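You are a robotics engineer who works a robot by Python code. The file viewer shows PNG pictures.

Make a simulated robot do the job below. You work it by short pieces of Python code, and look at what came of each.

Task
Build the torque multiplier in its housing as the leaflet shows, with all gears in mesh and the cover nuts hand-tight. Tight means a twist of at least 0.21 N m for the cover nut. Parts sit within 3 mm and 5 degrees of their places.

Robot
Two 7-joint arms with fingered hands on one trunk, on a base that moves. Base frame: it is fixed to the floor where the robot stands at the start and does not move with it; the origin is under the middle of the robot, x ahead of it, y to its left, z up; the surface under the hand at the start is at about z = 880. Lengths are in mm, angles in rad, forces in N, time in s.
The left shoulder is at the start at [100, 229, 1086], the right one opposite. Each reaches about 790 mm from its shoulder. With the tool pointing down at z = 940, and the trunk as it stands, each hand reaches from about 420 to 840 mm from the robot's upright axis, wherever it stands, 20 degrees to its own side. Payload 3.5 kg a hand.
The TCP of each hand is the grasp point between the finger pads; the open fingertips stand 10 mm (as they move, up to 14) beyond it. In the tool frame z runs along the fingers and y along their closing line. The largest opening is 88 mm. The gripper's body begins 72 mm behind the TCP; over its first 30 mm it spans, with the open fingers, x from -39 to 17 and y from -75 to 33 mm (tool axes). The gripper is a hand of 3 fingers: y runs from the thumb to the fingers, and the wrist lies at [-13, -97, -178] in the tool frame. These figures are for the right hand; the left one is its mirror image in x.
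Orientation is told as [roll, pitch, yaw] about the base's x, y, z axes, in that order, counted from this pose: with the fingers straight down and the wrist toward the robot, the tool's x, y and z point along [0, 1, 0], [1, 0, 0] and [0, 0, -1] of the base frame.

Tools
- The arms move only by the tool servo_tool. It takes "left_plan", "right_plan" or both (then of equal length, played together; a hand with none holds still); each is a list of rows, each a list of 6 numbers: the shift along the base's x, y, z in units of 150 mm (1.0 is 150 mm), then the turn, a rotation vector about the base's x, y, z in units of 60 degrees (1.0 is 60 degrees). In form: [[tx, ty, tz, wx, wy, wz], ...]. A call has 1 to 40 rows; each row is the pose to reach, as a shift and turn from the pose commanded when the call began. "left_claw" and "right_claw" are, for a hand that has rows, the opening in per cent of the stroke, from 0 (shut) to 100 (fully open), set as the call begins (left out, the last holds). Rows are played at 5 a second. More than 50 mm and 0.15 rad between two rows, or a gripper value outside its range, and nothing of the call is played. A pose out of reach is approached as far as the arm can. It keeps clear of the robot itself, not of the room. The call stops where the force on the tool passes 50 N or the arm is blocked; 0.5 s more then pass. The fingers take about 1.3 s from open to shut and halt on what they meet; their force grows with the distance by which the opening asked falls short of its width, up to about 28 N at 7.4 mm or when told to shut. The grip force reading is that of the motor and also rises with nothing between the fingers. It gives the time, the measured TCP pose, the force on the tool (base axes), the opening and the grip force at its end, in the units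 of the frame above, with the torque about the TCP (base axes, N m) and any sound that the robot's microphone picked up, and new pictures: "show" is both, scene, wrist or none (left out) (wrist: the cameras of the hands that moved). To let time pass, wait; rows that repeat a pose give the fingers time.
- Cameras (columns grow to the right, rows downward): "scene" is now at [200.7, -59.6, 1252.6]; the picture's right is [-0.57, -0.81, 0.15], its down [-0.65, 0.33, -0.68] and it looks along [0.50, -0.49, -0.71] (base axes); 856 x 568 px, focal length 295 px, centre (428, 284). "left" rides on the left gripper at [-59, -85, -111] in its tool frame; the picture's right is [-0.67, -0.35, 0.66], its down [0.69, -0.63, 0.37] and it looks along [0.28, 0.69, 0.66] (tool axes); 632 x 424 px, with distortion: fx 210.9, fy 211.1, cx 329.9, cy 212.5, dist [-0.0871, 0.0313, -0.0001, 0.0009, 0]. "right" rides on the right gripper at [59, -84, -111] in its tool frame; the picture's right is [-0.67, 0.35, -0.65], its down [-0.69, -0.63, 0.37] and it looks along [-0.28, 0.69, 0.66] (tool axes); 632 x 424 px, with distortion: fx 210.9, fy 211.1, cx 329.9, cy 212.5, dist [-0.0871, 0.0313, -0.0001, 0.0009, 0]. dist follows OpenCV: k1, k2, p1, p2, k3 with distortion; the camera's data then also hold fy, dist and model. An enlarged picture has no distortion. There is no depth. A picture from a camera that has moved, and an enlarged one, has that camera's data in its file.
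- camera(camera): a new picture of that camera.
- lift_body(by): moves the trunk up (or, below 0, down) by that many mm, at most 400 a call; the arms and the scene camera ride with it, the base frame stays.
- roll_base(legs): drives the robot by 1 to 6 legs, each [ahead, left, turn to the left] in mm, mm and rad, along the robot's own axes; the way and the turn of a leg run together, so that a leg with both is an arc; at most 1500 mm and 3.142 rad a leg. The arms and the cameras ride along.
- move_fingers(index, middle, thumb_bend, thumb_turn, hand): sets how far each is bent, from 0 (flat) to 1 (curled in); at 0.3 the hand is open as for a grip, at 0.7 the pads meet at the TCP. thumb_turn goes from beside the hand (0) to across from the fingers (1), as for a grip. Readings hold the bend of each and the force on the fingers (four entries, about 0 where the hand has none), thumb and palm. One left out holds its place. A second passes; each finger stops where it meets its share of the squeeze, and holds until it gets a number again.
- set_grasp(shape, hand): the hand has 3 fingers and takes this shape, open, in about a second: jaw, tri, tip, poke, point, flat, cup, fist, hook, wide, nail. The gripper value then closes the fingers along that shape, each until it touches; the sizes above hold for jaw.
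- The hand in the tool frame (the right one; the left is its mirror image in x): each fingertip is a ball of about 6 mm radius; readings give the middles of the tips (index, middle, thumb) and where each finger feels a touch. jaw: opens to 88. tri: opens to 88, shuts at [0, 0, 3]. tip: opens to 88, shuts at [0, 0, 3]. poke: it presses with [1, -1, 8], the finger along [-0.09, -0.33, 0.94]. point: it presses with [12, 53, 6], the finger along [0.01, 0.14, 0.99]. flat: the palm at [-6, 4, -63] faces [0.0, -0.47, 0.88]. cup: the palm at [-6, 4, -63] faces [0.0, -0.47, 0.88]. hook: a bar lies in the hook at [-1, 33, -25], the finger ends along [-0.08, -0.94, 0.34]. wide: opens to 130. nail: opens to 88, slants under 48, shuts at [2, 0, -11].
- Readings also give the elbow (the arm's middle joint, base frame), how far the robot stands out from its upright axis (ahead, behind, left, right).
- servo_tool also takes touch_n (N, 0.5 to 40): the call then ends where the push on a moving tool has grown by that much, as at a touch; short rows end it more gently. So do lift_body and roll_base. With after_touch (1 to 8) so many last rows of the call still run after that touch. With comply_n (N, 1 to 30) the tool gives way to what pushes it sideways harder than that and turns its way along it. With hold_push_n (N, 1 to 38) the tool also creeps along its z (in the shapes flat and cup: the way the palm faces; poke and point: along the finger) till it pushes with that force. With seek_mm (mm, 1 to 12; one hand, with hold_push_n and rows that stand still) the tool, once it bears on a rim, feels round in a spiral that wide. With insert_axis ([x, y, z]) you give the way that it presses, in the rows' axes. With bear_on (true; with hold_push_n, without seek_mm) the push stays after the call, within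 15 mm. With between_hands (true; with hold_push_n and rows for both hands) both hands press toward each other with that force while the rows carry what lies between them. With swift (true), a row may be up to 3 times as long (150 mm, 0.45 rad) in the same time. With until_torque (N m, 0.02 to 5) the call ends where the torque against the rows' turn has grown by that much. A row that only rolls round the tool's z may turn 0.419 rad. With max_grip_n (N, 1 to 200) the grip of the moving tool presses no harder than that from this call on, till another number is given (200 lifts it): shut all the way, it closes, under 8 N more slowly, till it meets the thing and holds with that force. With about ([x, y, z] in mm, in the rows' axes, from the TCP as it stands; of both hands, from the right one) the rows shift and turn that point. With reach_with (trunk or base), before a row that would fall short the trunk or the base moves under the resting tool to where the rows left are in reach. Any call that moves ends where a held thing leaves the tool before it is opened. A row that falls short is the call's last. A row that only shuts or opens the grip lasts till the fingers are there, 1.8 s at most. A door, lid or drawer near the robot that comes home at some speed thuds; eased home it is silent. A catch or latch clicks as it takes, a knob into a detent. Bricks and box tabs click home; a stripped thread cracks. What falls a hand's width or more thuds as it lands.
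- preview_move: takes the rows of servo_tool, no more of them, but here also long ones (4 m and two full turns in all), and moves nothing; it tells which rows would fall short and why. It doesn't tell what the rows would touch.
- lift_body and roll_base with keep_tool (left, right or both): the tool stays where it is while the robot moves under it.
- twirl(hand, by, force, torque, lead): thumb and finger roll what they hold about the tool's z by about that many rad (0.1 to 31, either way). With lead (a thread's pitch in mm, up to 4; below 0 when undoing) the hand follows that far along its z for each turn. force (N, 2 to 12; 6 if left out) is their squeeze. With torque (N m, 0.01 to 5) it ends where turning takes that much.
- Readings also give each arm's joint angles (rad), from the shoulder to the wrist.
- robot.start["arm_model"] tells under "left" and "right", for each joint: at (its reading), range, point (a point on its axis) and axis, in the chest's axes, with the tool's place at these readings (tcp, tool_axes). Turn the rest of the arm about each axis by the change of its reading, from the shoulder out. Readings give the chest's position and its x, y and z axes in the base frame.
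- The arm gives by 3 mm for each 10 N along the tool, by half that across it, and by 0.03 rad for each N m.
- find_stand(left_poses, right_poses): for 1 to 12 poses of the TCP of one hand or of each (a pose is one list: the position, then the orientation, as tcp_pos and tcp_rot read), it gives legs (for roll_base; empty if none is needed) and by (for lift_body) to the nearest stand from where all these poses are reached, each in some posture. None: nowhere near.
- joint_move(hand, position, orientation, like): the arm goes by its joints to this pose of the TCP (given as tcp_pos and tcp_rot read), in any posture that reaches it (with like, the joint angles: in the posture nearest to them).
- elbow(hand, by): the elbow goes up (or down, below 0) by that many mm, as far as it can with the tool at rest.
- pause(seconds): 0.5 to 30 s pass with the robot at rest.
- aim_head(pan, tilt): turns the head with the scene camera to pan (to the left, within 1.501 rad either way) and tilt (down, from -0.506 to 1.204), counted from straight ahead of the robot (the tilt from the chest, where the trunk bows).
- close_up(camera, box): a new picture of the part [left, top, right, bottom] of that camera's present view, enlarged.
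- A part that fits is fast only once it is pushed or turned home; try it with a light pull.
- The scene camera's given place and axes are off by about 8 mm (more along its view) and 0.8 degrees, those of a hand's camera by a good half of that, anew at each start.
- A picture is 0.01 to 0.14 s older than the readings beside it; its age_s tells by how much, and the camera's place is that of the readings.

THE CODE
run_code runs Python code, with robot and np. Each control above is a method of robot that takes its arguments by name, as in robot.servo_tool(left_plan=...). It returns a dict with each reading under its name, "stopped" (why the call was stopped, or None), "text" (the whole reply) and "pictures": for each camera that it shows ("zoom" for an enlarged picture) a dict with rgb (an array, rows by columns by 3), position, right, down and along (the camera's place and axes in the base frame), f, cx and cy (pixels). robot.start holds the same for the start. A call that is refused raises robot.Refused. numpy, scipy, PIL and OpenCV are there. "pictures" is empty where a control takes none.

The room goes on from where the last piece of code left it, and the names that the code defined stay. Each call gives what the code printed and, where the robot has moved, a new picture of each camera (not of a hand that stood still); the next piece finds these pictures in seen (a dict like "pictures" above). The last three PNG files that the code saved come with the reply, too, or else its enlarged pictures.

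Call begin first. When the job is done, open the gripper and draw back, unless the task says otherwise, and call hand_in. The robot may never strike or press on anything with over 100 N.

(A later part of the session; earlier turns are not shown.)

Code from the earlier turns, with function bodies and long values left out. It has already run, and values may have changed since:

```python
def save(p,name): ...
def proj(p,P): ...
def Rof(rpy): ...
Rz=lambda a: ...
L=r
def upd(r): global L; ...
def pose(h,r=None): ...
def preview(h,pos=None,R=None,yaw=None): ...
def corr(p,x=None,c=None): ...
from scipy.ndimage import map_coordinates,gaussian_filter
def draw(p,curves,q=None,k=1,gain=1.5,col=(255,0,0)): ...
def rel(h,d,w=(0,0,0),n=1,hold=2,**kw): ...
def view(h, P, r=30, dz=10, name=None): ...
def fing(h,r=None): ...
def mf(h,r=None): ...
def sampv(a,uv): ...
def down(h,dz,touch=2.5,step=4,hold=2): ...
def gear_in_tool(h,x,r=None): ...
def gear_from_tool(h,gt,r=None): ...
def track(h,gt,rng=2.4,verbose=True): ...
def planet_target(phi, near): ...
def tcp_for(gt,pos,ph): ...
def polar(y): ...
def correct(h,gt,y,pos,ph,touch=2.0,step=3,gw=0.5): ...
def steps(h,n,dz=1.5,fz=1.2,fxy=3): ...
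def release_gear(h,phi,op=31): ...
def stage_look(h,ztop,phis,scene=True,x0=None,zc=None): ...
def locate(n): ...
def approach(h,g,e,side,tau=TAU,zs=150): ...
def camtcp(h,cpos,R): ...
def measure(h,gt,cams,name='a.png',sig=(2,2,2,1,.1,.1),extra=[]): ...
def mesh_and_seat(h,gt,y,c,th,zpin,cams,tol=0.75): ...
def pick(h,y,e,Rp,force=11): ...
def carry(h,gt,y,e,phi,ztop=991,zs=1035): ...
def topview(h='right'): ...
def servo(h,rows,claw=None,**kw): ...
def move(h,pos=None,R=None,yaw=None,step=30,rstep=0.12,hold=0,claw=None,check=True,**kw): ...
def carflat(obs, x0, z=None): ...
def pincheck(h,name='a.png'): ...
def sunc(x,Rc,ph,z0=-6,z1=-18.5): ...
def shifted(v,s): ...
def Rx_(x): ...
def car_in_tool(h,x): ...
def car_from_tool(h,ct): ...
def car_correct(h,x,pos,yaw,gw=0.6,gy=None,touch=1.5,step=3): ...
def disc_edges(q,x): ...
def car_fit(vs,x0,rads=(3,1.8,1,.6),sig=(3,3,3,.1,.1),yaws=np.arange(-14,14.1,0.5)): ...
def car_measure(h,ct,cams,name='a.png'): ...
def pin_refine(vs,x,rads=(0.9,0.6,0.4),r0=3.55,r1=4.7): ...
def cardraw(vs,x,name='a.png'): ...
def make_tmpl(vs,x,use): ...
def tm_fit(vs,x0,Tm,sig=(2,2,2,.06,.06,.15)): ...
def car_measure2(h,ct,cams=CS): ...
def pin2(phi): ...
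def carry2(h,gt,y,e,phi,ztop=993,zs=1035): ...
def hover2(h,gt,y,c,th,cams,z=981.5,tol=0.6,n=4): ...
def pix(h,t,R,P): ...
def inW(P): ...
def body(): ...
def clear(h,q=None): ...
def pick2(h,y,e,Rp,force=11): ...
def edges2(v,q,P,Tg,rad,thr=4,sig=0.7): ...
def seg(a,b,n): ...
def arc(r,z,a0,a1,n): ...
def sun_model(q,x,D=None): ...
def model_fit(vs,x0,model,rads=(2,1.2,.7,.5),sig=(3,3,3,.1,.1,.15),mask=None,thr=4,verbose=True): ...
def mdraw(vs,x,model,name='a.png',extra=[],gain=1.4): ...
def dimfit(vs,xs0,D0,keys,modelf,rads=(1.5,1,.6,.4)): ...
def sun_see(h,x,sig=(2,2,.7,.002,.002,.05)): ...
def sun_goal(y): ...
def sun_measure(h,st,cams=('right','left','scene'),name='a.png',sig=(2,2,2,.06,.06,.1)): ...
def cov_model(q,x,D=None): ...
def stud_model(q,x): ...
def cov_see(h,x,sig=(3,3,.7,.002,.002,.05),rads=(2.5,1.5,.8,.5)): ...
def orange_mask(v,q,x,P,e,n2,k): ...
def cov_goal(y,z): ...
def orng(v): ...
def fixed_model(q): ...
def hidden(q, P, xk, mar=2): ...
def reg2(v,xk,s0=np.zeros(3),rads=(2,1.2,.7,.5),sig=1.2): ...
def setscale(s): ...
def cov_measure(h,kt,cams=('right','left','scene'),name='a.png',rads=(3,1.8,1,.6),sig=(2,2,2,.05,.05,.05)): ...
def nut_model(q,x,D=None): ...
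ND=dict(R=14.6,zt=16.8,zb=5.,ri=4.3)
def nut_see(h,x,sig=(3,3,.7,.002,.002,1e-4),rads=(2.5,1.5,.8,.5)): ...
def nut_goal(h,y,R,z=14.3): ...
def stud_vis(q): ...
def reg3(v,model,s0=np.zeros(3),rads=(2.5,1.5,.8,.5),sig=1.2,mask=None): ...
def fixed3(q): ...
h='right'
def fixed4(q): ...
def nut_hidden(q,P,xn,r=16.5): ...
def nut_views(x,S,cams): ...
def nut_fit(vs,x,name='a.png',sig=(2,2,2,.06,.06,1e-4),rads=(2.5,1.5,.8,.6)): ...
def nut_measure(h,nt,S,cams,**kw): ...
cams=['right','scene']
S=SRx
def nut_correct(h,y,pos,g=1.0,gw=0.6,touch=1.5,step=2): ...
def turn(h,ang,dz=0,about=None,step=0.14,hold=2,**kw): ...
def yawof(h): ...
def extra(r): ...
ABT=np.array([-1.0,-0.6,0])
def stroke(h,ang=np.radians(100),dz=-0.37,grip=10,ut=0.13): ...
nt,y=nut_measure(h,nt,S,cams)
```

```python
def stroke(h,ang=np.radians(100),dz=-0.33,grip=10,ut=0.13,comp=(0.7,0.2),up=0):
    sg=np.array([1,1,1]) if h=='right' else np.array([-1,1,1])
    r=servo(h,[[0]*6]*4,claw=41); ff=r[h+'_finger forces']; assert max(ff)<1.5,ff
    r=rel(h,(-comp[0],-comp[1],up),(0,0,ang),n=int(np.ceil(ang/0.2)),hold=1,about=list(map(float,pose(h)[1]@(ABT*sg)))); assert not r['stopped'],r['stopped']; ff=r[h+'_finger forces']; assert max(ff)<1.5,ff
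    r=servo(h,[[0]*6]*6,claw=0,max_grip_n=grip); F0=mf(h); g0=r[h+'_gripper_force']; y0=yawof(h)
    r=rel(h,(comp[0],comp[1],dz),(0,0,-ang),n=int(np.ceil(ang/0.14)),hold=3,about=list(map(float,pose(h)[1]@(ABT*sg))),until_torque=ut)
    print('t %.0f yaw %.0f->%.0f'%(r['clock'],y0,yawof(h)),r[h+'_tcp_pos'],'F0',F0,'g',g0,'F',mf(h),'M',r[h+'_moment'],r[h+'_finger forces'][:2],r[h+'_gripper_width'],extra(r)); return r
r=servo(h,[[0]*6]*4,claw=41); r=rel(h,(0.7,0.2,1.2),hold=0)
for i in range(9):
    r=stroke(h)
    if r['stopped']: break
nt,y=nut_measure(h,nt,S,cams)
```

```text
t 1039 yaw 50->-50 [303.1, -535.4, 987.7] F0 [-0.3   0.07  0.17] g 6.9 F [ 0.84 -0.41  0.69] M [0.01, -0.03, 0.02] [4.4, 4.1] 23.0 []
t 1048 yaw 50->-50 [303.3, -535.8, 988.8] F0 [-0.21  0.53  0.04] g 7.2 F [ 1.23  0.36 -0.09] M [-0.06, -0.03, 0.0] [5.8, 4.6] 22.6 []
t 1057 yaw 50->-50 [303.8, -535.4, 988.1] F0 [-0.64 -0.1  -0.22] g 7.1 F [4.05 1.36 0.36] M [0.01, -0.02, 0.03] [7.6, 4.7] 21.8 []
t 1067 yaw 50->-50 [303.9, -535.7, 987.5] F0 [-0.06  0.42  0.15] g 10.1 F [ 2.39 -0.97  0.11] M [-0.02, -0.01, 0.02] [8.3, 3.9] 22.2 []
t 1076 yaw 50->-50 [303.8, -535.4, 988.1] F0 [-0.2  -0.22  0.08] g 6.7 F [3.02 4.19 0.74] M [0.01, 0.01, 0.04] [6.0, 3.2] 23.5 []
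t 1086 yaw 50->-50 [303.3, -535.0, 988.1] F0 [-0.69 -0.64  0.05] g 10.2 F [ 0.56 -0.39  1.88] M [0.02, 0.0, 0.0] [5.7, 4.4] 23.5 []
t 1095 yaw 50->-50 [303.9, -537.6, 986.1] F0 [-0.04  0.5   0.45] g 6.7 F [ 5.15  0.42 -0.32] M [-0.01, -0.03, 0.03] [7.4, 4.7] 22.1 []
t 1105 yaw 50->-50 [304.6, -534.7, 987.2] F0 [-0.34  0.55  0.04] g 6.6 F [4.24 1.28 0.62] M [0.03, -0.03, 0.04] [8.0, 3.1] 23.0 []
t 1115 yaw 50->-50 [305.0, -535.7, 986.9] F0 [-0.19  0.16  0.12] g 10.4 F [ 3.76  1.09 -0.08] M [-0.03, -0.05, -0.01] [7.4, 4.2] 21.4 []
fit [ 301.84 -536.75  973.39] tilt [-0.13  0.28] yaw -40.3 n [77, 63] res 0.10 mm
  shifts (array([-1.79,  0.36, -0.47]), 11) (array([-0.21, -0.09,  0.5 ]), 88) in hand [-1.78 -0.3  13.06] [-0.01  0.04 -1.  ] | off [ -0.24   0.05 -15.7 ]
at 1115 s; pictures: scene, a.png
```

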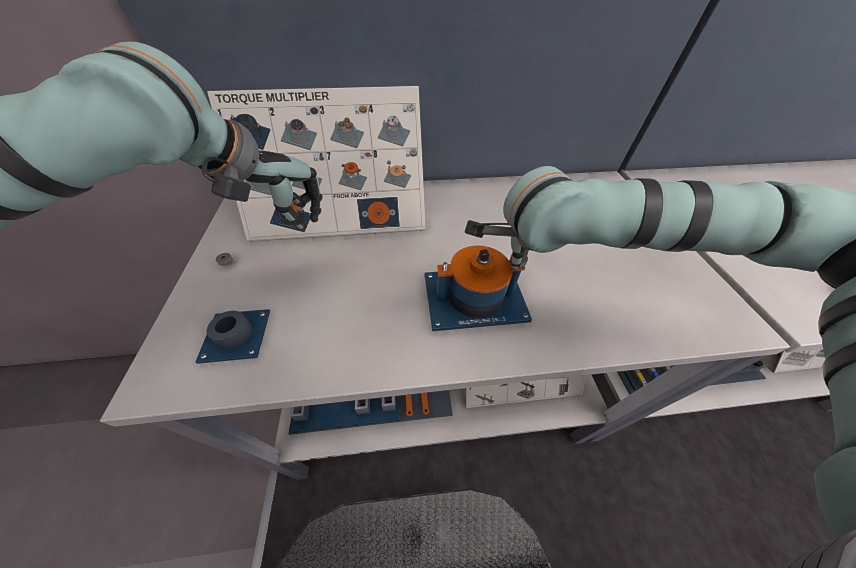

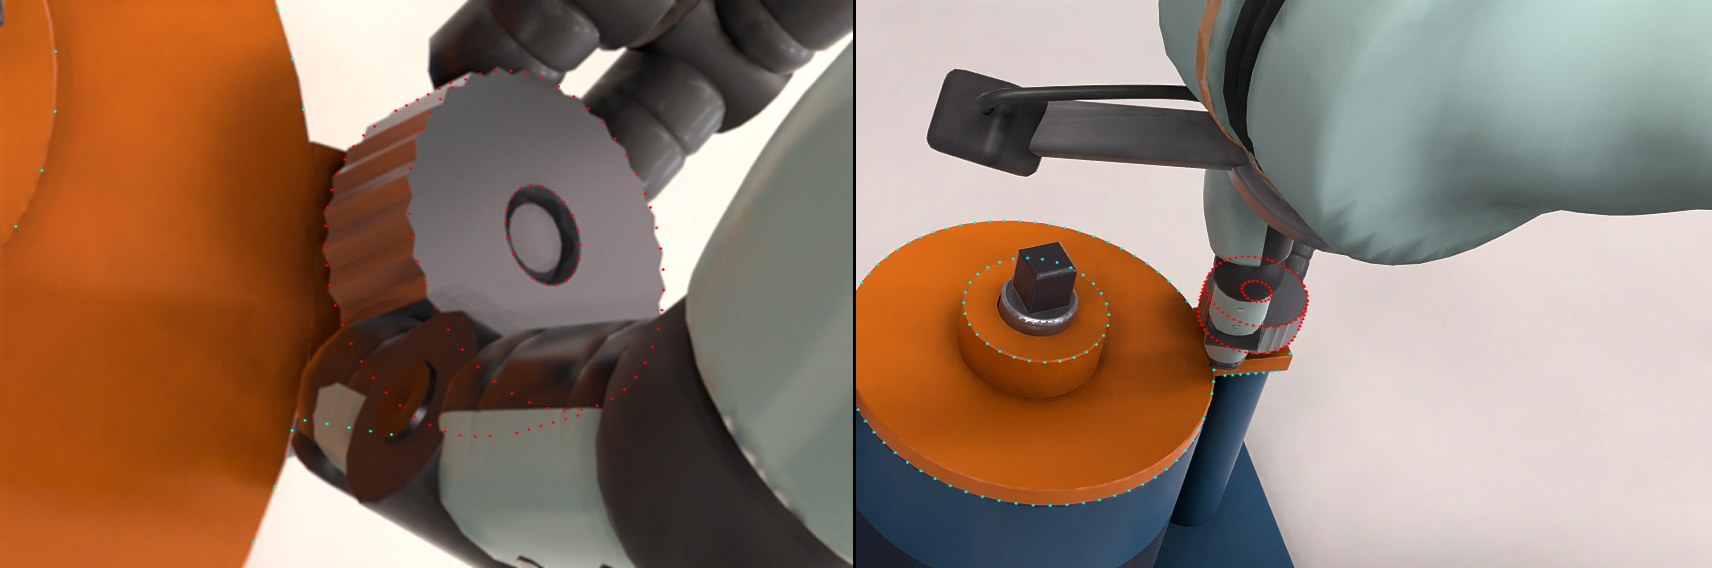

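```python
for i in range(3):
    r=stroke(h,dz=-0.1,grip=16,comp=(0.9,0.3))
    if r['stopped']: break
nt,y=nut_measure(h,nt,S,cams)
```

```text
t 1124 yaw 50->-50 [302.3, -535.9, 987.5] F0 [0.41 0.4  0.09] g 10.9 F [ 2.93 -0.89 -0.23] M [0.02, -0.06, 0.05] [9.8, 5.0] 23.5 []
t 1133 yaw 50->-21 [302.8, -533.8, 987.0] F0 [-0.32  0.24  0.22] g 17.2 F [2.2 2.3 0.6] M [0.01, -0.06, 0.12] [11.8, 6.8] 20.5 ['stopped in row 10 (right hand): the torque grew by the amount asked; the commanded pose is now the measured one']
fit [ 302.06 -536.59  972.31] tilt [ 0.27 -0.71] yaw -10.9 n [74, 34] res 0.11 mm
  shifts (array([-0.35,  0.08, -0.56]), 12) (array([-0.45,  0.16,  0.18]), 85) in hand [-2.68  0.08 14.17] [-0.02  0.03 -1.  ] | off [ -0.02   0.22 -16.78]
at 1133 s; pictures: scene, right, a.png
```

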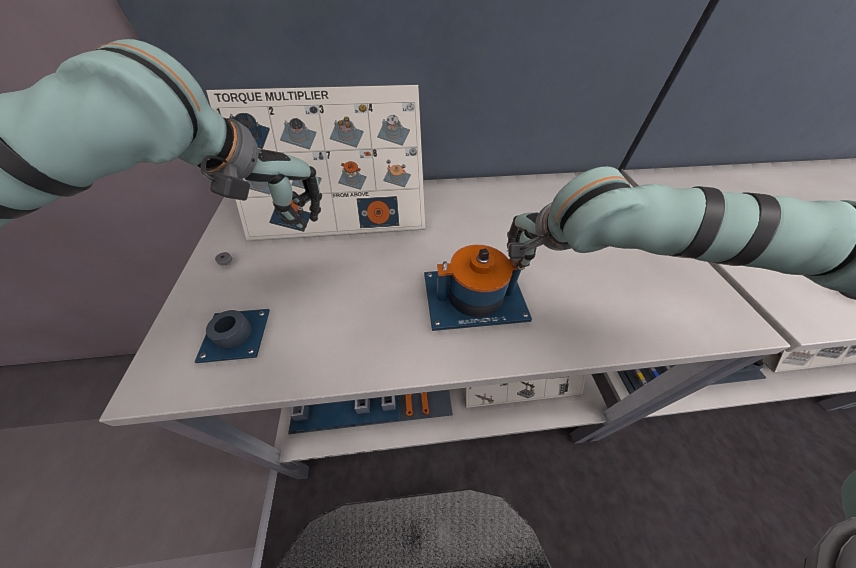

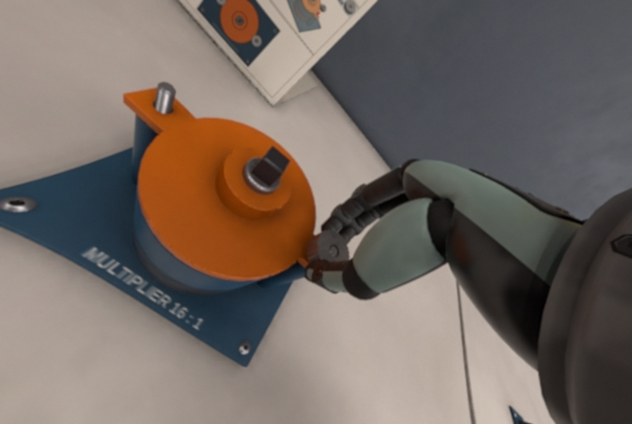

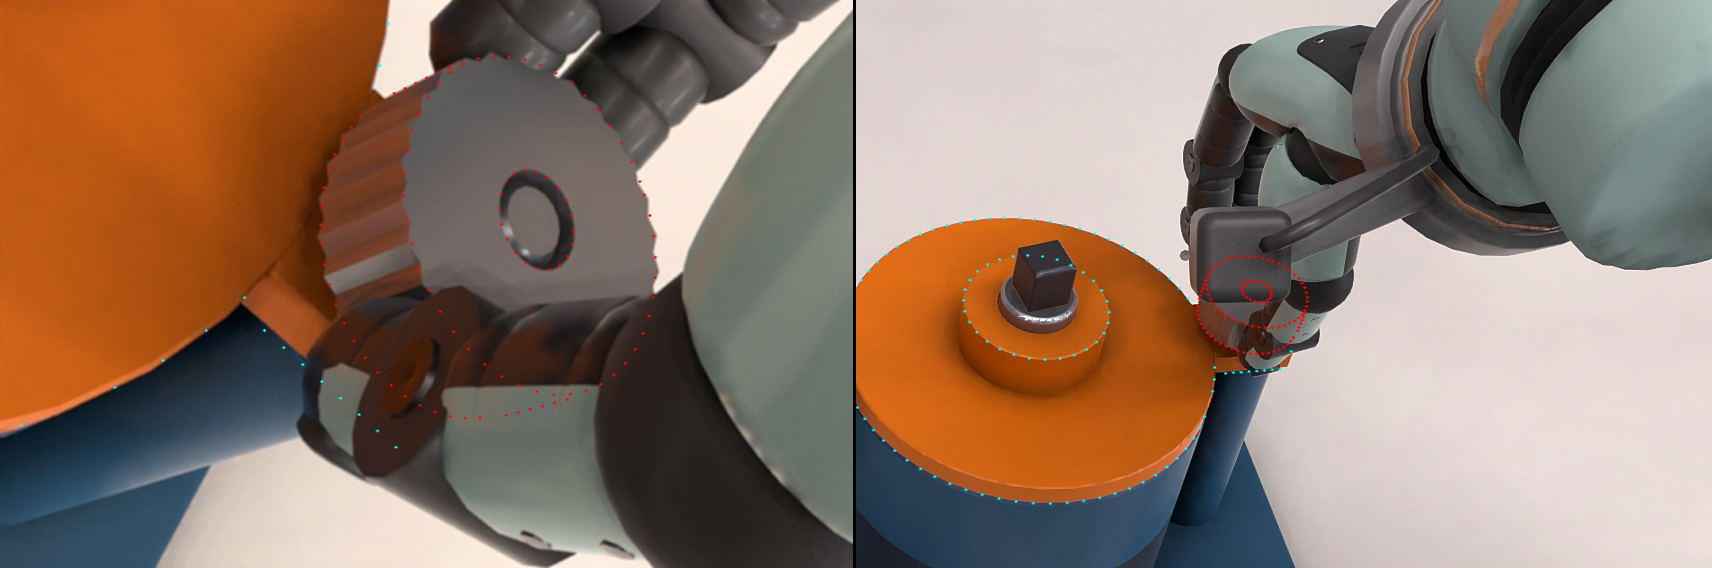

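```python
def mz(h,n=3):
    M=[]
    for i in range(n): r=upd(robot.pause(seconds=0.5)); M.append(r[h+'_moment'][2])
    return float(np.mean(M))
def regrip(h,S,yaw,grip=25,zin=13.6):
    sg=np.array([1,1,1]) if h=='right' else np.array([-1,1,1])
    r=servo(h,[[0]*6]*4,claw=41); a=np.radians(yaw-yawof(h))
    r=rel(h,(0,0,0),(0,0,a),n=max(1,int(np.ceil(abs(a)/0.15))),hold=2); assert max(r[h+'_finger forces'])<1.5
    for i in range(2):
        x=np.r_[S[:2],regrip.z,0,0,0]; vs=nut_views(x,S,[h,'scene']); y=nut_fit(vs,x,sig=(.5,.5,1,.01,.01,1e-4),rads=(1.5,.8,.6)); regrip.z=y[2]
        p,R=pose(h); d=y[:3]-vs[0]['shift']-R@(np.array([-1.0,-0.6,zin])*sg)-p; print('  recentre',d)
        if np.linalg.norm(d)<0.7: break
        r=rel(h,d,hold=2)
    m0=mz(h); r=servo(h,[[0]*6]*8,claw=0,max_grip_n=grip); fing(h); print(mf(h),r[h+'_gripper_force'],'Mz open %.3f'%m0); return m0
regrip.z=972.5
m0=regrip(h,S,40)
for i in range(14):
    r=turn(h,np.radians(-3),0,pose(h)[1]@ABT,hold=2); m=mz(h,2)-m0; print('yaw %.1f Mz %.3f'%(yawof(h),m),mf(h),L[h+'_finger forces'],L[h+'_gripper_width'],extra(r))
    if m>0.34: break
v=view(h,np.r_[S[:2],984],22,12); save(draw(v,[],None,1.35,1.3),'a.png')
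```

```text
fit [ 301.38 -536.05  972.95] tilt [ 0.09 -0.13] yaw -0.0 n [83, 100] res 0.14 mm
  recentre [-1.47 -2.48 -1.01]
fit [ 301.45 -536.19  972.77] tilt [ 0.17 -0.1 ] yaw 0.0 n [90, 101] res 0.14 mm
  recentre [ 0.57  0.29 -0.11]
 w 19.3 tips [[1.3, 15.8, 3.2], [-8.9, 17.2, 3.2], [0.3, -17.7, 2.7]] ff [21.4, 9.3, 0.0, 0.1, 24.4, 0.0]
[-0.5   1.45  0.04] 25.3 Mz open 0.000
yaw 37.5 Mz 0.080 [-2.21  4.81  0.12] [21.7, 9.5, 0.0, 0.0, 25.1, 0.1] 19.3 []
yaw 34.7 Mz 0.100 [-3.25  6.39 -0.14] [21.9, 8.9, 0.0, 0.1, 25.3, 0.0] 19.2 []
yaw 31.4 Mz 0.125 [-4.7   6.25 -0.17] [20.8, 7.4, 0.0, 0.0, 25.1, 0.0] 20.2 []
yaw 28.8 Mz 0.185 [-3.14  7.15 -0.14] [22.1, 6.9, 0.0, 0.0, 24.7, 0.0] 19.9 []
yaw 25.7 Mz 0.215 [-5.11  8.26  0.26] [21.0, 5.6, 0.0, 0.1, 24.8, 0.1] 19.8 []
yaw 22.5 Mz 0.210 [-2.8   7.14  0.17] [20.8, 6.4, 0.0, 0.1, 24.3, 0.1] 19.7 []
yaw 19.7 Mz 0.225 [-3.17  7.33  0.1 ] [19.1, 5.6, 0.0, 0.1, 20.8, 0.0] 19.7 []
yaw 16.6 Mz 0.145 [-3.89 10.51  0.08] [20.7, 7.4, 0.1, 0.0, 24.4, 0.0] 20.4 []
yaw 13.4 Mz 0.175 [-4.05 11.78 -0.2 ] [21.0, 7.4, 0.0, 0.0, 24.2, 0.0] 20.3 []
yaw 10.7 Mz 0.185 [-3.56 12.25 -0.06] [21.6, 7.4, 0.1, 0.1, 24.3, 0.1] 20.3 []
yaw 7.5 Mz 0.070 [-2.97  8.47  0.01] [15.5, 6.2, 0.0, 0.0, 21.7, 0.1] 19.2 []
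yaw 4.4 Mz 0.150 [-2.84  8.7   0.07] [17.4, 6.0, 0.0, 0.0, 21.9, 0.0] 19.0 []
yaw 1.6 Mz 0.230 [-3.15  7.23  0.43] [20.4, 7.6, 0.0, 0.0, 23.0, 0.0] 18.7 []
yaw -1.5 Mz 0.230 [0.03 6.69 0.07] [21.5, 8.5, 0.0, 0.0, 22.6, 0.0] 19.2 []
at 1167 s; pictures: scene, right, a.png
```

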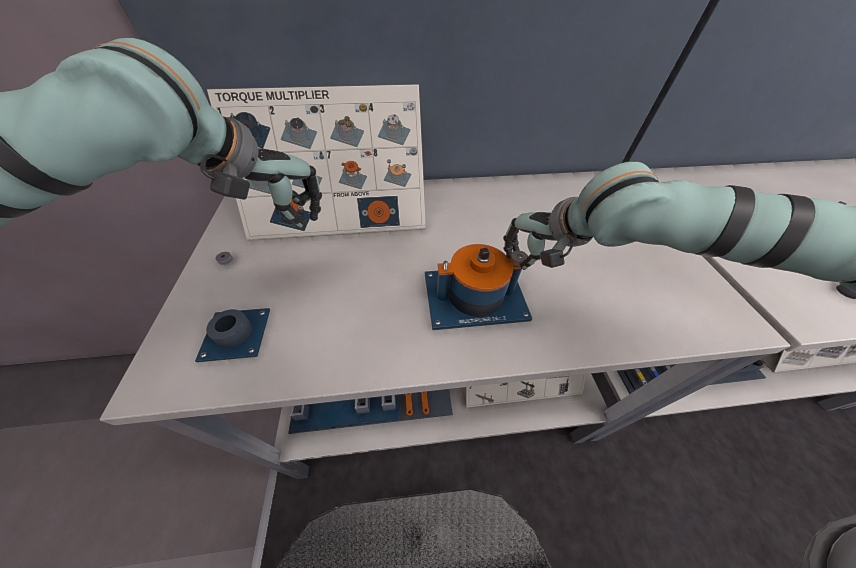

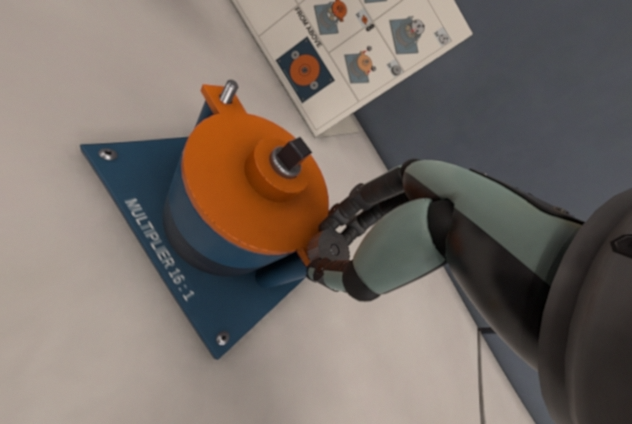

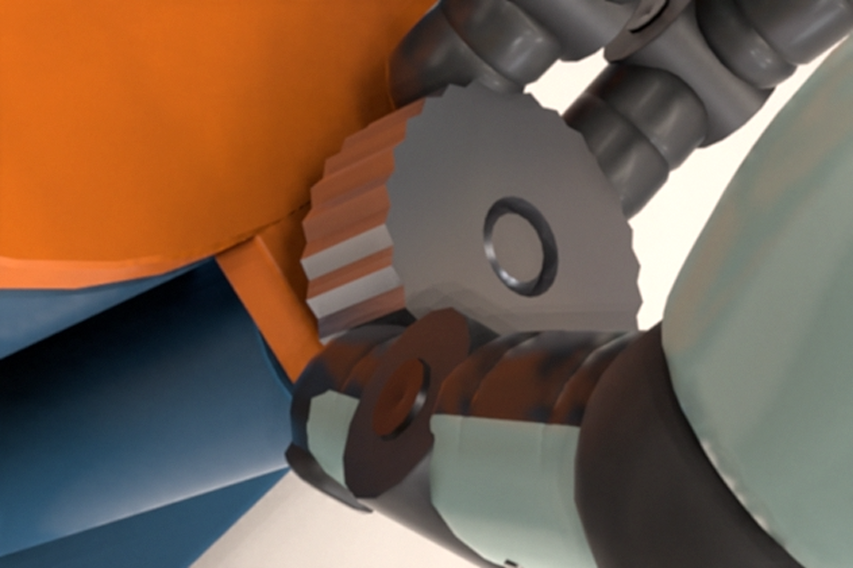

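```python
def knurl(h,S,N=None,show=False):
    x=np.r_[S[:2],regrip.z,0,0,0]; v=view(h,np.r_[S[:2],984],20,10); y=model_fit([v],x,nut_model,sig=(2,2,.7,.01,.01,1e-4),rads=(2.5,1.5,.8,.6),verbose=False); q=corr(v)
    a=np.radians(np.arange(0,360,1.0)); Nn=np.c_[np.cos(a),np.sin(a),0*a]; g=v['_g'].mean(2); P=lambda r:y[:3]+r*Nn+[0,0,ND['zt']]
    i0,i1=sampv(g,proj(q,P(13.2))),sampv(g,proj(q,P(15.7))); m=sampv(g,proj(q,P(14.5))); c=i0-i1
    s=np.clip((m-i1)/np.where(abs(c)>1,c,1),-.2,1.2)-.5; w=(abs(c)>15)*1.0
    ca=np.arctan2(*(q['position']-y[:3])[[1,0]]); th=np.radians(yawof(h)+180); w*=np.cos(a-th)<0.6
    s=(s-gaussian_filter(s,12,mode='wrap'))*w
    if N is None: return {n:round(abs((s*np.exp(1j*n*a)).sum())/w.sum(),3) for n in range(22,38)}
    z=(s*np.exp(1j*N*a)).sum()/w.sum(); knurl.v=v; knurl.y=y
    return np.degrees(np.angle(z))/N,abs(z),pose(h)[1].T@(y[:3]-pose(h)[0])
sp=knurl(h,S); print(sp); NK=max(sp,key=sp.get); print(NK,knurl(h,S,NK),knurl(h,S,NK)); fing(h); print(L[h+'_bend'])
```

```text
{22: np.float64(0.09), 23: np.float64(0.077), 24: np.float64(0.036), 25: np.float64(0.077), 26: np.float64(0.053), 27: np.float64(0.076), 28: np.float64(0.179), 29: np.float64(0.139), 30: np.float64(0.018), 31: np.float64(0.056), 32: np.float64(0.029), 33: np.float64(0.097), 34: np.float64(0.084), 35: np.float64(0.017), 36: np.float64(0.023), 37: np.float64(0.021)}
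28 (np.float64(6.395790680613472), np.float64(0.17666262948934594), array([-2.15, -0.21, 12.86])) (np.float64(6.394711231489156), np.float64(0.17705702308910218), array([-2.14, -0.24, 12.83]))
 w 19.2 tips [[7.1, 15.5, 4.9], [-10.1, 18.6, 2.7], [-0.5, -17.5, 2.5]] ff [21.5, 8.5, 0.0, 0.0, 22.6, 0.0]
[0.62, 0.6, 0.6, 1.0]
at 1167 s; pictures: 2008_zoom.png, 2010_zoom.png, 2012_zoom.png
```

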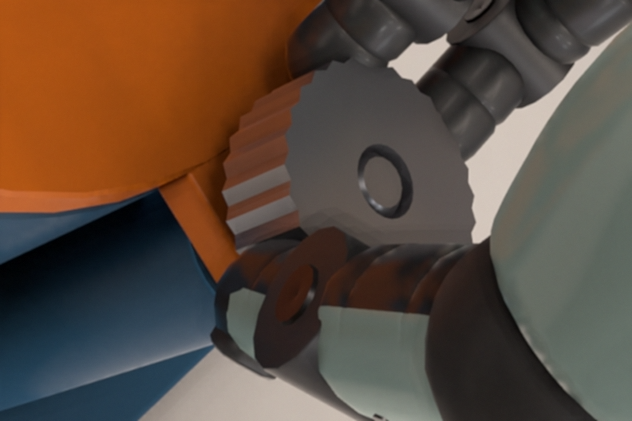

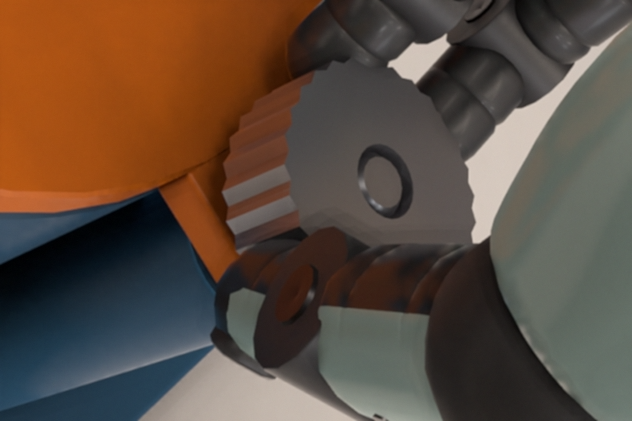

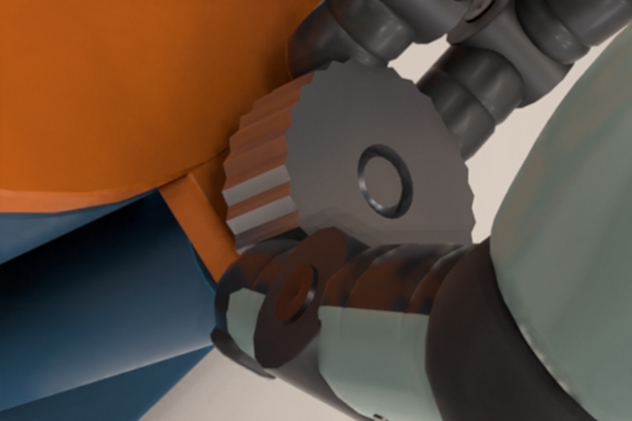

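```python
def tighten(h,S,n,step=3,goal=0.34,m0=0,ph0=None):
    sg=np.array([1,1,1]) if h=='right' else np.array([-1,1,1]); P=360/28
    ph=knurl(h,S,28)[0]; tot=0
    for i in range(n):
        r=turn(h,np.radians(-step),0,pose(h)[1]@(ABT*sg),hold=2); m=mz(h,2)-m0; p2,amp,ih=knurl(h,S,28); d=(p2-ph+P/2+2)%P-P/2-2; tot+=d; ph=p2
        F=mf(h); lever=pose(h)[1]@ih; ma=m-(lever[0]*F[1]-lever[1]*F[0])/1000
        print('yaw %.1f Mz %.3f (axis %.3f) nut %+.1f tot %.1f amp %.2f'%(yawof(h),m,ma,d,tot,amp),F,[L[h+'_finger forces'][j] for j in (0,1,4)],ih[:2],extra(r))
        if min(m,ma)>goal: break
    save(draw(knurl.v,[],None,1.35,1.3),'a.png'); return tot
r=servo(h,[[0]*6]*2,claw=0,max_grip_n=200); fing(h)
tighten(h,S,12)
```

```text
w 11.1 tips [[6.4, 10.0, 3.0], [-10.3, 13.7, 2.5], [11.5, 9.7, -8.7]] ff [27.0, 8.3, 0.0, 0.1, 0.0, 0.0]
yaw -4.2 Mz 0.090 (axis 0.086) nut -0.6 tot -0.6 amp 0.14 [14.44  4.61  0.03] [25.9, 9.7, 0.0] [-3.3  -8.42] ['stopped in row 3 (right hand): the held thing left the tool; the commanded pose is now the measured one']
yaw -6.9 Mz 0.110 (axis 0.089) nut +0.3 tot -0.3 amp 0.20 [16.74  3.2   0.89] [0.0, 8.6, 0.0] [-3.82 -9.15] []
yaw -9.7 Mz 0.145 (axis 0.135) nut -0.0 tot -0.3 amp 0.20 [18.63  4.53 -0.48] [0.0, 9.8, 0.0] [-4.2  -9.38] []
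yaw -13.3 Mz 0.050 (axis 0.027) nut -0.1 tot -0.4 amp 0.20 [19.23  0.58 -0.46] [26.1, 12.2, 0.1] [-3.3  -9.28] []
yaw -16.2 Mz 0.075 (axis 0.056) nut -0.0 tot -0.5 amp 0.17 [18.75  0.81  0.53] [0.0, 12.8, 0.0] [-3.74 -9.21] []
yaw -19.1 Mz 0.080 (axis 0.062) nut +0.2 tot -0.2 amp 0.20 [19.13  0.93 -0.51] [0.0, 12.8, 0.0] [-4.23 -9.1 ] []
yaw -22.1 Mz 0.110 (axis 0.090) nut -0.2 tot -0.5 amp 0.22 [18.16  0.68 -0.74] [0.0, 12.5, 0.0] [-4.85 -9.14] []
yaw -24.9 Mz 0.100 (axis 0.079) nut +0.1 tot -0.4 amp 0.22 [19.15  1.17  0.07] [22.2, 12.0, 0.0] [-5.62 -9.1 ] []
yaw -28.2 Mz 0.135 (axis 0.129) nut -0.1 tot -0.5 amp 0.22 [19.19  2.61 -0.13] [22.4, 11.8, 0.0] [-6.15 -8.89] []
yaw -31.1 Mz 0.135 (axis 0.123) nut +0.0 tot -0.4 amp 0.23 [20.04  1.78  1.61] [21.7, 12.5, 0.0] [-6.59 -8.82] []
yaw -34.1 Mz 0.145 (axis 0.111) nut -0.1 tot -0.5 amp 0.23 [21.62  0.7   1.84] [22.6, 13.2, 0.1] [-7.19 -8.18] []
yaw -37.0 Mz 0.140 (axis 0.103) nut -0.3 tot -0.8 amp 0.22 [22.14  0.7   1.48] [22.5, 13.6, 0.0] [-7.63 -7.76] []
at 1189 s; pictures: scene, right, a.png
```

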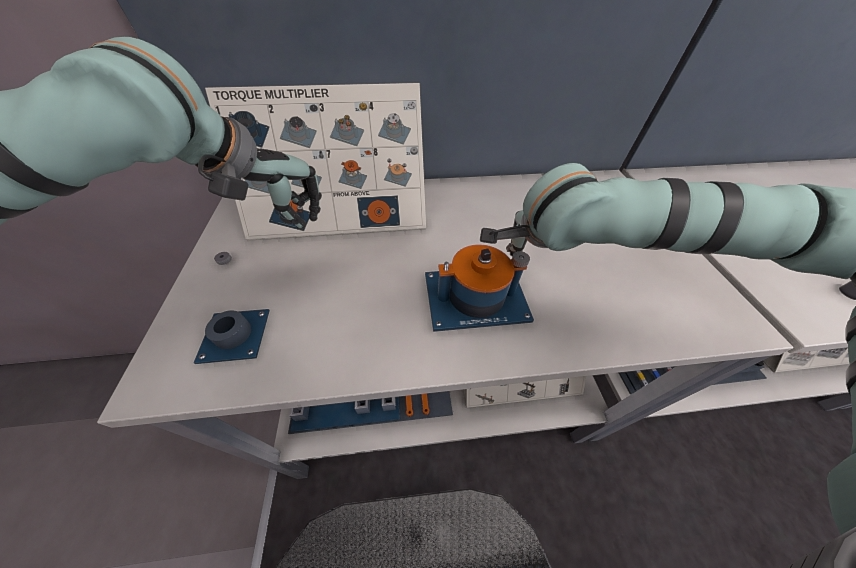

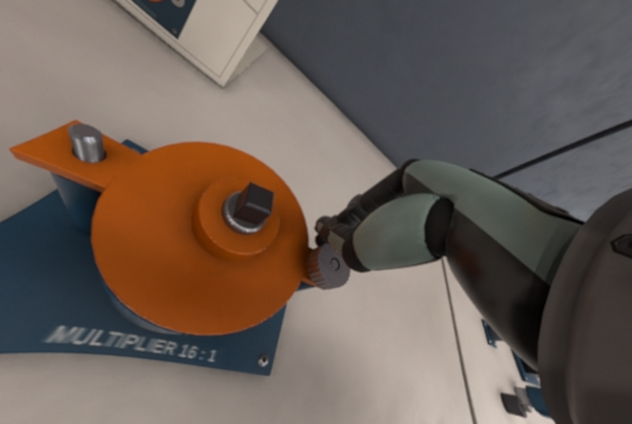

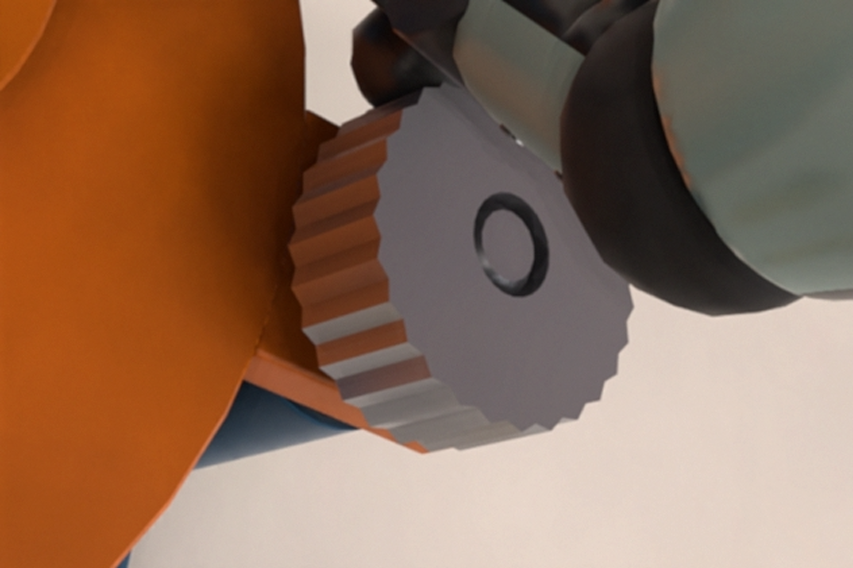

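```python
r=servo(h,[[0]*6]*3,claw=0,max_grip_n=3); print(mf(h)); fing(h)
yd=pose(h)[1][:,1]*[1,1,0]
r=rel(h,4*yd,n=2,hold=2); print(mf(h)); fing(h)
r=rel(h,(0,0,25),n=5,hold=2); print(mf(h)); fing(h)
r=servo(h,[[0]*6]*6,claw=45); fing(h); print(L[h+'_bend'],extra(r))
vs=nut_views(np.r_[S[:2],972.7,0,0,0],S,['right','scene']); y=nut_fit(vs,np.r_[S[:2],972.7,0,0,0]); print([v['shift'] for v in vs])
```

```text
[20.36  3.08  1.98]
 w 1.8 tips [[4.9, 6.7, 5.0], [-8.9, 13.3, 5.0], [10.4, 3.3, -1.8]] ff [0.1, 7.6, 0.1, 0.1, 0.0, 0.0]
[11.22  6.38  4.25]
 w 1.0 tips [[4.7, 6.0, 4.0], [-9.4, 11.9, 5.6], [10.8, 1.4, -1.2]] ff [0.0, 4.2, 0.0, 0.1, 14.4, 0.0]
[-0.3 -0.9  0.8]
 w 0.0 tips [[4.3, 3.7, 4.3], [-10.2, 4.3, 1.9], [1.2, -4.7, 2.1]] ff [0.0, 0.0, 0.0, 0.0, 0.0, 0.0]
 w 39.2 tips [[4.5, 26.2, 2.7], [-10.0, 26.6, 4.2], [0.0, -26.6, 1.9]] ff [0.0, 0.0, 0.0, 0.1, 0.0, 0.1]
[0.52, 0.52, 0.51, 1.0] []
fit [ 301.84 -536.85  972.32] tilt [-0.4  -0.28] yaw -0.0 n [86, 75] res 0.13 mm
[array([ 0.51, -0.83,  0.38]), array([-0.54,  0.24,  0.08])]
at 1195 s; pictures: scene, right, a.png
```

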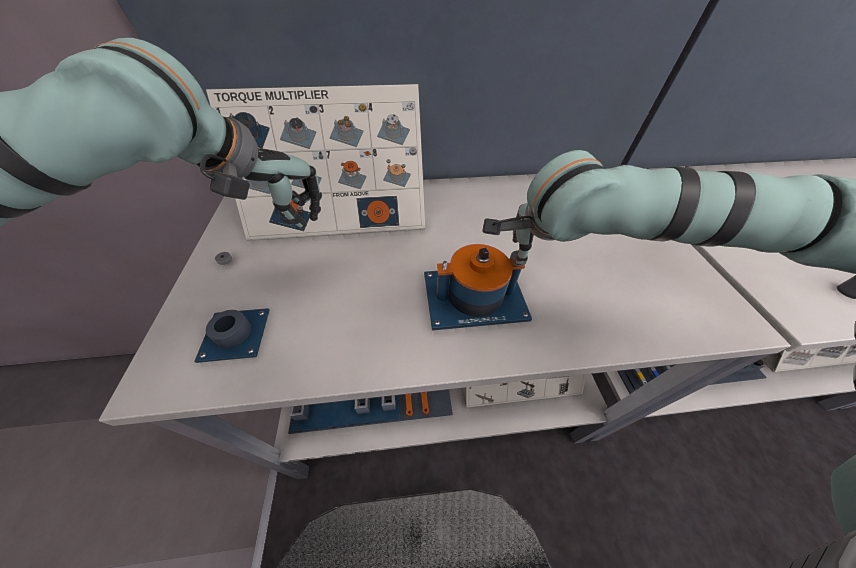

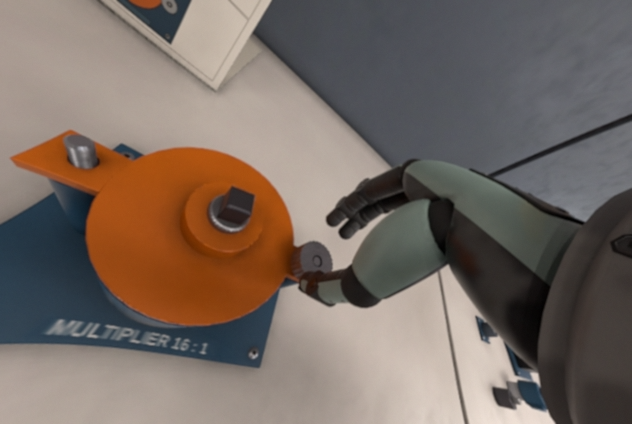

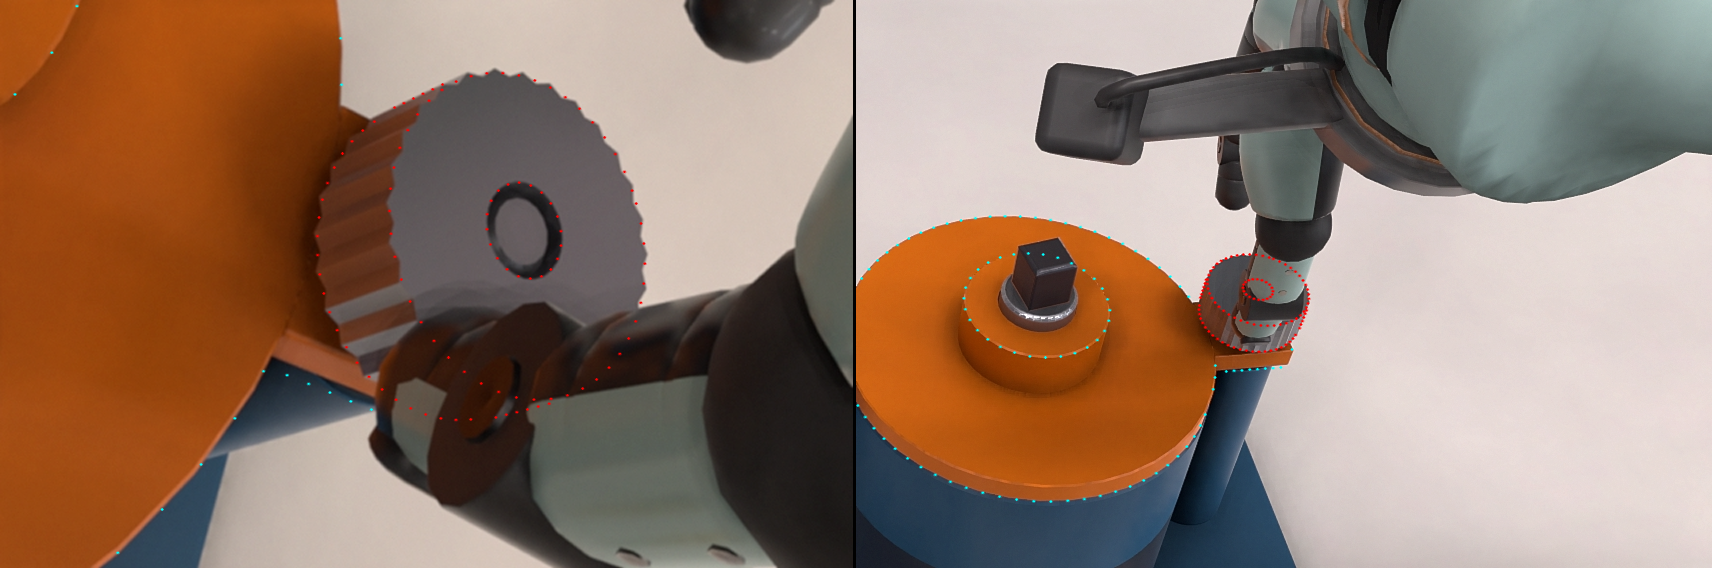

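```python
def tighten(h,S,n,step=3,goal=0.34,m0=0,comply=0.0):
    sg=np.array([1,1,1]) if h=='right' else np.array([-1,1,1]); P=360/28
    ph=knurl(h,S,28)[0]; tot=0; F=mf(h)
    for i in range(n):
        r=rel(h,(comply*F[0],comply*F[1],0),(0,0,np.radians(-step)),hold=2,about=list(map(float,pose(h)[1]@(ABT*sg)))); m=mz(h,2)-m0; p2,amp,ih=knurl(h,S,28); d=(p2-ph+P/2+2)%P-P/2-2; tot+=d; ph=p2
        F=mf(h); lever=pose(h)[1]@ih; ma=m-(lever[0]*F[1]-lever[1]*F[0])/1000; ff=L[h+'_finger forces']; tp=np.array(L[h+'_fingertips'])
        print('yaw %.1f Mz %.3f (axis %.3f) nut %+.1f tot %.1f'%(yawof(h),m,ma,d,tot),'Ft',pose(h)[1].T@F,[ff[j] for j in (0,1,4)],ih[:2],'tipx',tp[:,0],extra(r))
        if min(m,ma)>goal or r['stopped'] or ff[4]<6 or np.linalg.norm(F)>14: break
    save(draw(knurl.v,[],None,1.35,1.3),'a.png'); return tot
def goto_nut(h,S,yaw,zin=13.6,op=45):
    sg=np.array([1,1,1]) if h=='right' else np.array([-1,1,1]); Rn=Rz(np.radians(yaw))@Rof([0,np.radians(-2),0]); t=np.r_[S[:2],regrip.z]-Rn@(np.array([-1,-.6,zin])*sg)
    r=move(h,t+[0,0,24],Rn,step=10,rstep=0.12,hold=2,claw=op)
    x=np.r_[S[:2],regrip.z,0,0,0]; vs=nut_views(x,S,[h,'scene']); d=t-vs[0]['shift']-pose(h)[0]; r=rel(h,(d[0],d[1],0),hold=1); r=down(h,-d[2],touch=2,step=3); assert not r['stopped']
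goto_nut(h,S,40); print('knurl',knurl(h,S,28))
m0=regrip(h,S,40,grip=20); print('knurl',knurl(h,S,28))
tighten(h,S,12,m0=0)
```

```text
knurl (np.float64(4.790109616891235), np.float64(0.22249260587963585), array([ 2.86, -1.64, 12.68]))
fit [ 301.02 -535.76  973.06] tilt [ 0.25 -0.1 ] yaw 0.0 n [95, 102] res 0.14 mm
  recentre [-2.56  2.66  0.08]
fit [ 301.63 -536.38  972.69] tilt [-0.02 -0.11] yaw -0.0 n [88, 99] res 0.10 mm
  recentre [ 0.87  0.55 -0.22]
 w 19.4 tips [[5.9, 15.3, 2.7], [-8.5, 15.5, 3.8], [0.2, -18.9, 1.9]] ff [11.1, 8.1, 0.0, 0.0, 19.4, 0.0]
[ 1.2  -0.43  0.23] 19.4 Mz open 0.003
knurl (np.float64(4.6800800445972195), np.float64(0.15366063712586447), array([-0.82, -1.01, 13.29]))
yaw 37.3 Mz 0.055 (axis 0.055) nut +0.1 tot 0.1 Ft [ 0.46  0.25 -0.48] [12.4, 8.4, 19.6] [-1.02 -1.05] tipx [ 5.9 -8.5 -0.1] []
yaw 34.6 Mz 0.165 (axis 0.165) nut -0.2 tot -0.1 Ft [0.99 0.51 0.07] [12.5, 8.3, 19.5] [-0.93 -0.94] tipx [ 5.9 -9.5  0.5] []
yaw 31.6 Mz 0.160 (axis 0.166) nut -0.2 tot -0.3 Ft [ 2.68 -0.69  0.  ] [11.7, 8.4, 17.9] [-2.35 -1.91] tipx [ 5.9 -9.5  3.2] []
yaw 28.6 Mz 0.140 (axis 0.146) nut +0.5 tot 0.2 Ft [5.42 0.   0.19] [12.1, 8.8, 17.7] [-3.09 -1.61] tipx [ 5.9 -9.5  0.5] []
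yaw 25.7 Mz 0.155 (axis 0.162) nut -0.3 tot -0.1 Ft [ 5.18 -0.82 -0.21] [11.5, 9.4, 18.6] [-3.77 -1.12] tipx [ 5.9 -8.8  0.2] []
yaw 22.6 Mz 0.220 (axis 0.216) nut -0.6 tot -0.7 Ft [5.23 1.33 0.28] [12.2, 10.0, 17.5] [-3.64 -0.74] tipx [ 6.5 -8.8  0.4] []
yaw 19.6 Mz 0.295 (axis 0.295) nut -2.3 tot -3.0 Ft [ 4.47  0.37 -0.06] [12.7, 9.2, 17.6] [-3.65 -0.85] tipx [ 6.5 -8.8  0.6] []
yaw 16.4 Mz 0.130 (axis 0.074) nut +0.7 tot -2.3 Ft [11.91 16.68  0.85] [21.4, 8.9, 0.0] [-8.27 -7.39] tipx [ 0.7 -9.5  8.1] []
at 1223 s; pictures: scene, right, a.png
```

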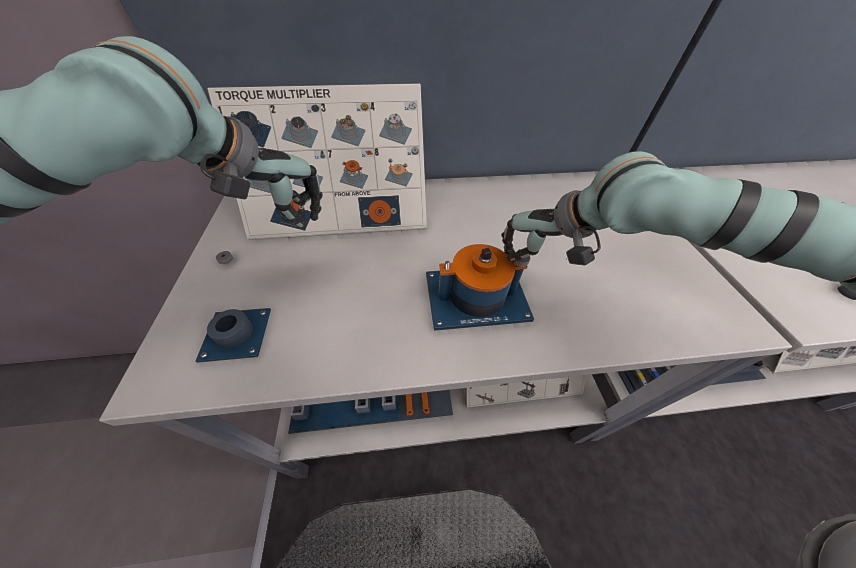

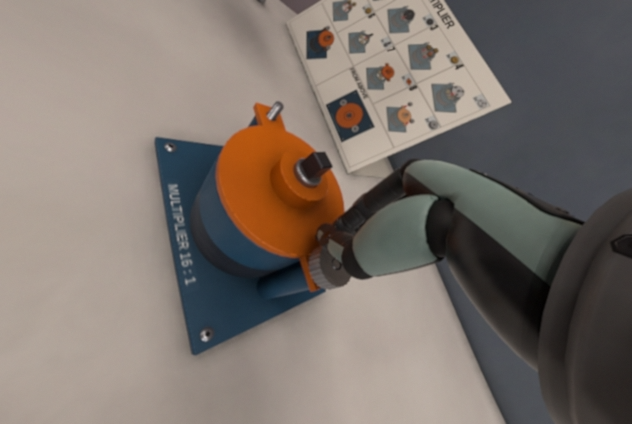

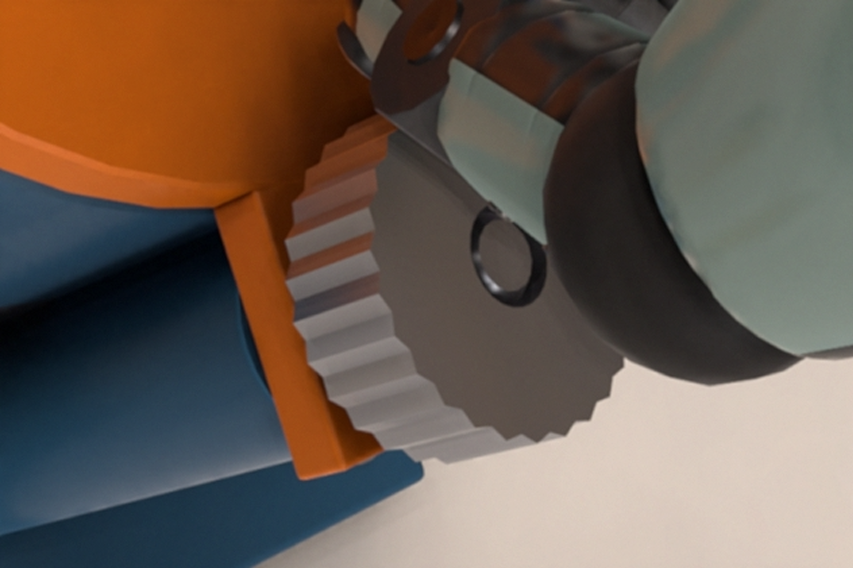

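```python
def unjam(h):
    r=servo(h,[[0]*6]*2,claw=0,max_grip_n=3); F=mf(h); d=F*[1,1,0]; d=d/max(np.linalg.norm(d),1e-6)*min(4,np.linalg.norm(d)*0.3)
    r=rel(h,d,n=2,hold=1); r=rel(h,(0,0,25),n=5,hold=1); r=servo(h,[[0]*6]*6,claw=45); print(mf(h)); fing(h)
unjam(h)
def tighten(h,S,n,step=2.5,goal=0.34,m0=0,xw=0.3):
    sx=1 if h=='right' else -1; P=360/28
    ph,_,ih=knurl(h,S,28); tot=0; F=mf(h); log=[]
    for i in range(n):
        R=pose(h)[1]; ex_=np.clip(0.7*(ih[0]-xw),-1.2,0.6); ey=np.clip(-0.1*(R.T@F)[1]*-1,-.4,.4)
        r=rel(h,(R@[ex_,ey,0])*[1,1,0],(0,0,np.radians(-step)),hold=2); m=mz(h,3)-m0; p2,amp,ih=knurl(h,S,28); d=(p2-ph+P/2+2)%P-P/2-2; tot+=d; ph=p2
        F=mf(h); lever=pose(h)[1]@ih; ma=m-(lever[0]*F[1]-lever[1]*F[0])/1000; ff=L[h+'_finger forces']; tp=np.array(L[h+'_fingertips']); log.append((ma,tot))
        print('yaw %.1f Mz %.3f (axis %.3f) nut %+.1f tot %.1f'%(yawof(h),m,ma,d,tot),'Ft',pose(h)[1].T@F,[ff[j] for j in (0,1,4)],ih[:2],'tipx',tp[:,0],extra(r))
        if min(m,ma)>goal or r['stopped'] or ff[4]<6 or np.linalg.norm(F)>16 or ih[0]<-3: break
    save(draw(knurl.v,[],None,1.35,1.3),'a.png'); return log
goto_nut(h,S,40); m0=regrip(h,S,40,grip=20); print('knurl',knurl(h,S,28))
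log=tighten(h,S,14)
```

```text
[0.08 0.14 0.26]
 w 37.7 tips [[5.0, 24.7, 3.9], [-9.1, 26.4, 2.5], [0.1, -25.7, 1.8]] ff [0.0, 0.0, 0.1, 0.1, 0.1, 0.1]
fit [ 301.   -535.77  973.03] tilt [ 0.3  -0.09] yaw -0.0 n [81, 100] res 0.16 mm
  recentre [-1.6   0.69  0.82]
fit [ 301.07 -535.84  972.96] tilt [ 0.2  -0.07] yaw 0.0 n [86, 102] res 0.14 mm
  recentre [ 0.89 -0.07 -0.01]
 w 20.6 tips [[4.6, 15.2, 5.0], [-9.1, 16.9, 3.2], [-0.3, -17.6, 2.3]] ff [12.7, 6.5, 0.1, 0.0, 17.7, 0.0]
[-0.06  0.68  0.17] 20.1 Mz open 0.020
knurl (np.float64(1.393691353122072), np.float64(0.15621405114384423), array([-1.29, -1.16, 13.93]))
yaw 37.6 Mz 0.057 (axis 0.060) nut +0.0 tot 0.0 Ft [ 3.48 -1.18 -0.33] [12.9, 5.6, 18.5] [-1.2  -1.03] tipx [ 5.1 -9.1  0.4] []
yaw 35.5 Mz 0.107 (axis 0.112) nut +0.1 tot 0.2 Ft [ 6.09 -1.23 -0.03] [14.6, 4.7, 19.3] [-0.77 -1.21] tipx [  6.1 -10.6   0.4] []
yaw 32.9 Mz 0.143 (axis 0.150) nut -0.2 tot -0.0 Ft [ 6.46 -0.97  0.22] [14.7, 5.2, 19.2] [-0.89 -1.35] tipx [  6.1 -10.6  -0.4] []
yaw 30.7 Mz 0.247 (axis 0.254) nut -0.6 tot -0.6 Ft [ 8.92 -0.85  0.53] [16.9, 4.9, 19.3] [-0.21 -1.33] tipx [  6.1 -10.6   0.2] []
yaw 28.2 Mz 0.253 (axis 0.258) nut -0.2 tot -0.8 Ft [ 8.24 -0.81 -0.24] [15.2, 5.9, 16.6] [-1.17 -0.96] tipx [ 6.1 -9.7  3. ] []
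yaw 25.5 Mz 0.157 (axis 0.169) nut -0.2 tot -1.0 Ft [11.7  -4.02  0.04] [15.1, 6.1, 19.6] [-1.18 -1.25] tipx [ 6.8 -8.4  2.1] []
yaw 23.3 Mz 0.173 (axis 0.184) nut -0.0 tot -1.0 Ft [13.81 -3.07 -0.25] [15.8, 6.5, 19.7] [-1.49 -1.  ] tipx [ 6.8 -8.   1.1] []
yaw 20.7 Mz 0.207 (axis 0.219) nut -0.2 tot -1.2 Ft [15.57 -4.65  0.03] [16.9, 6.3, 20.1] [-1.62 -0.89] tipx [ 6.8 -8.   1.1] []
at 1258 s; pictures: scene, right, a.png
```

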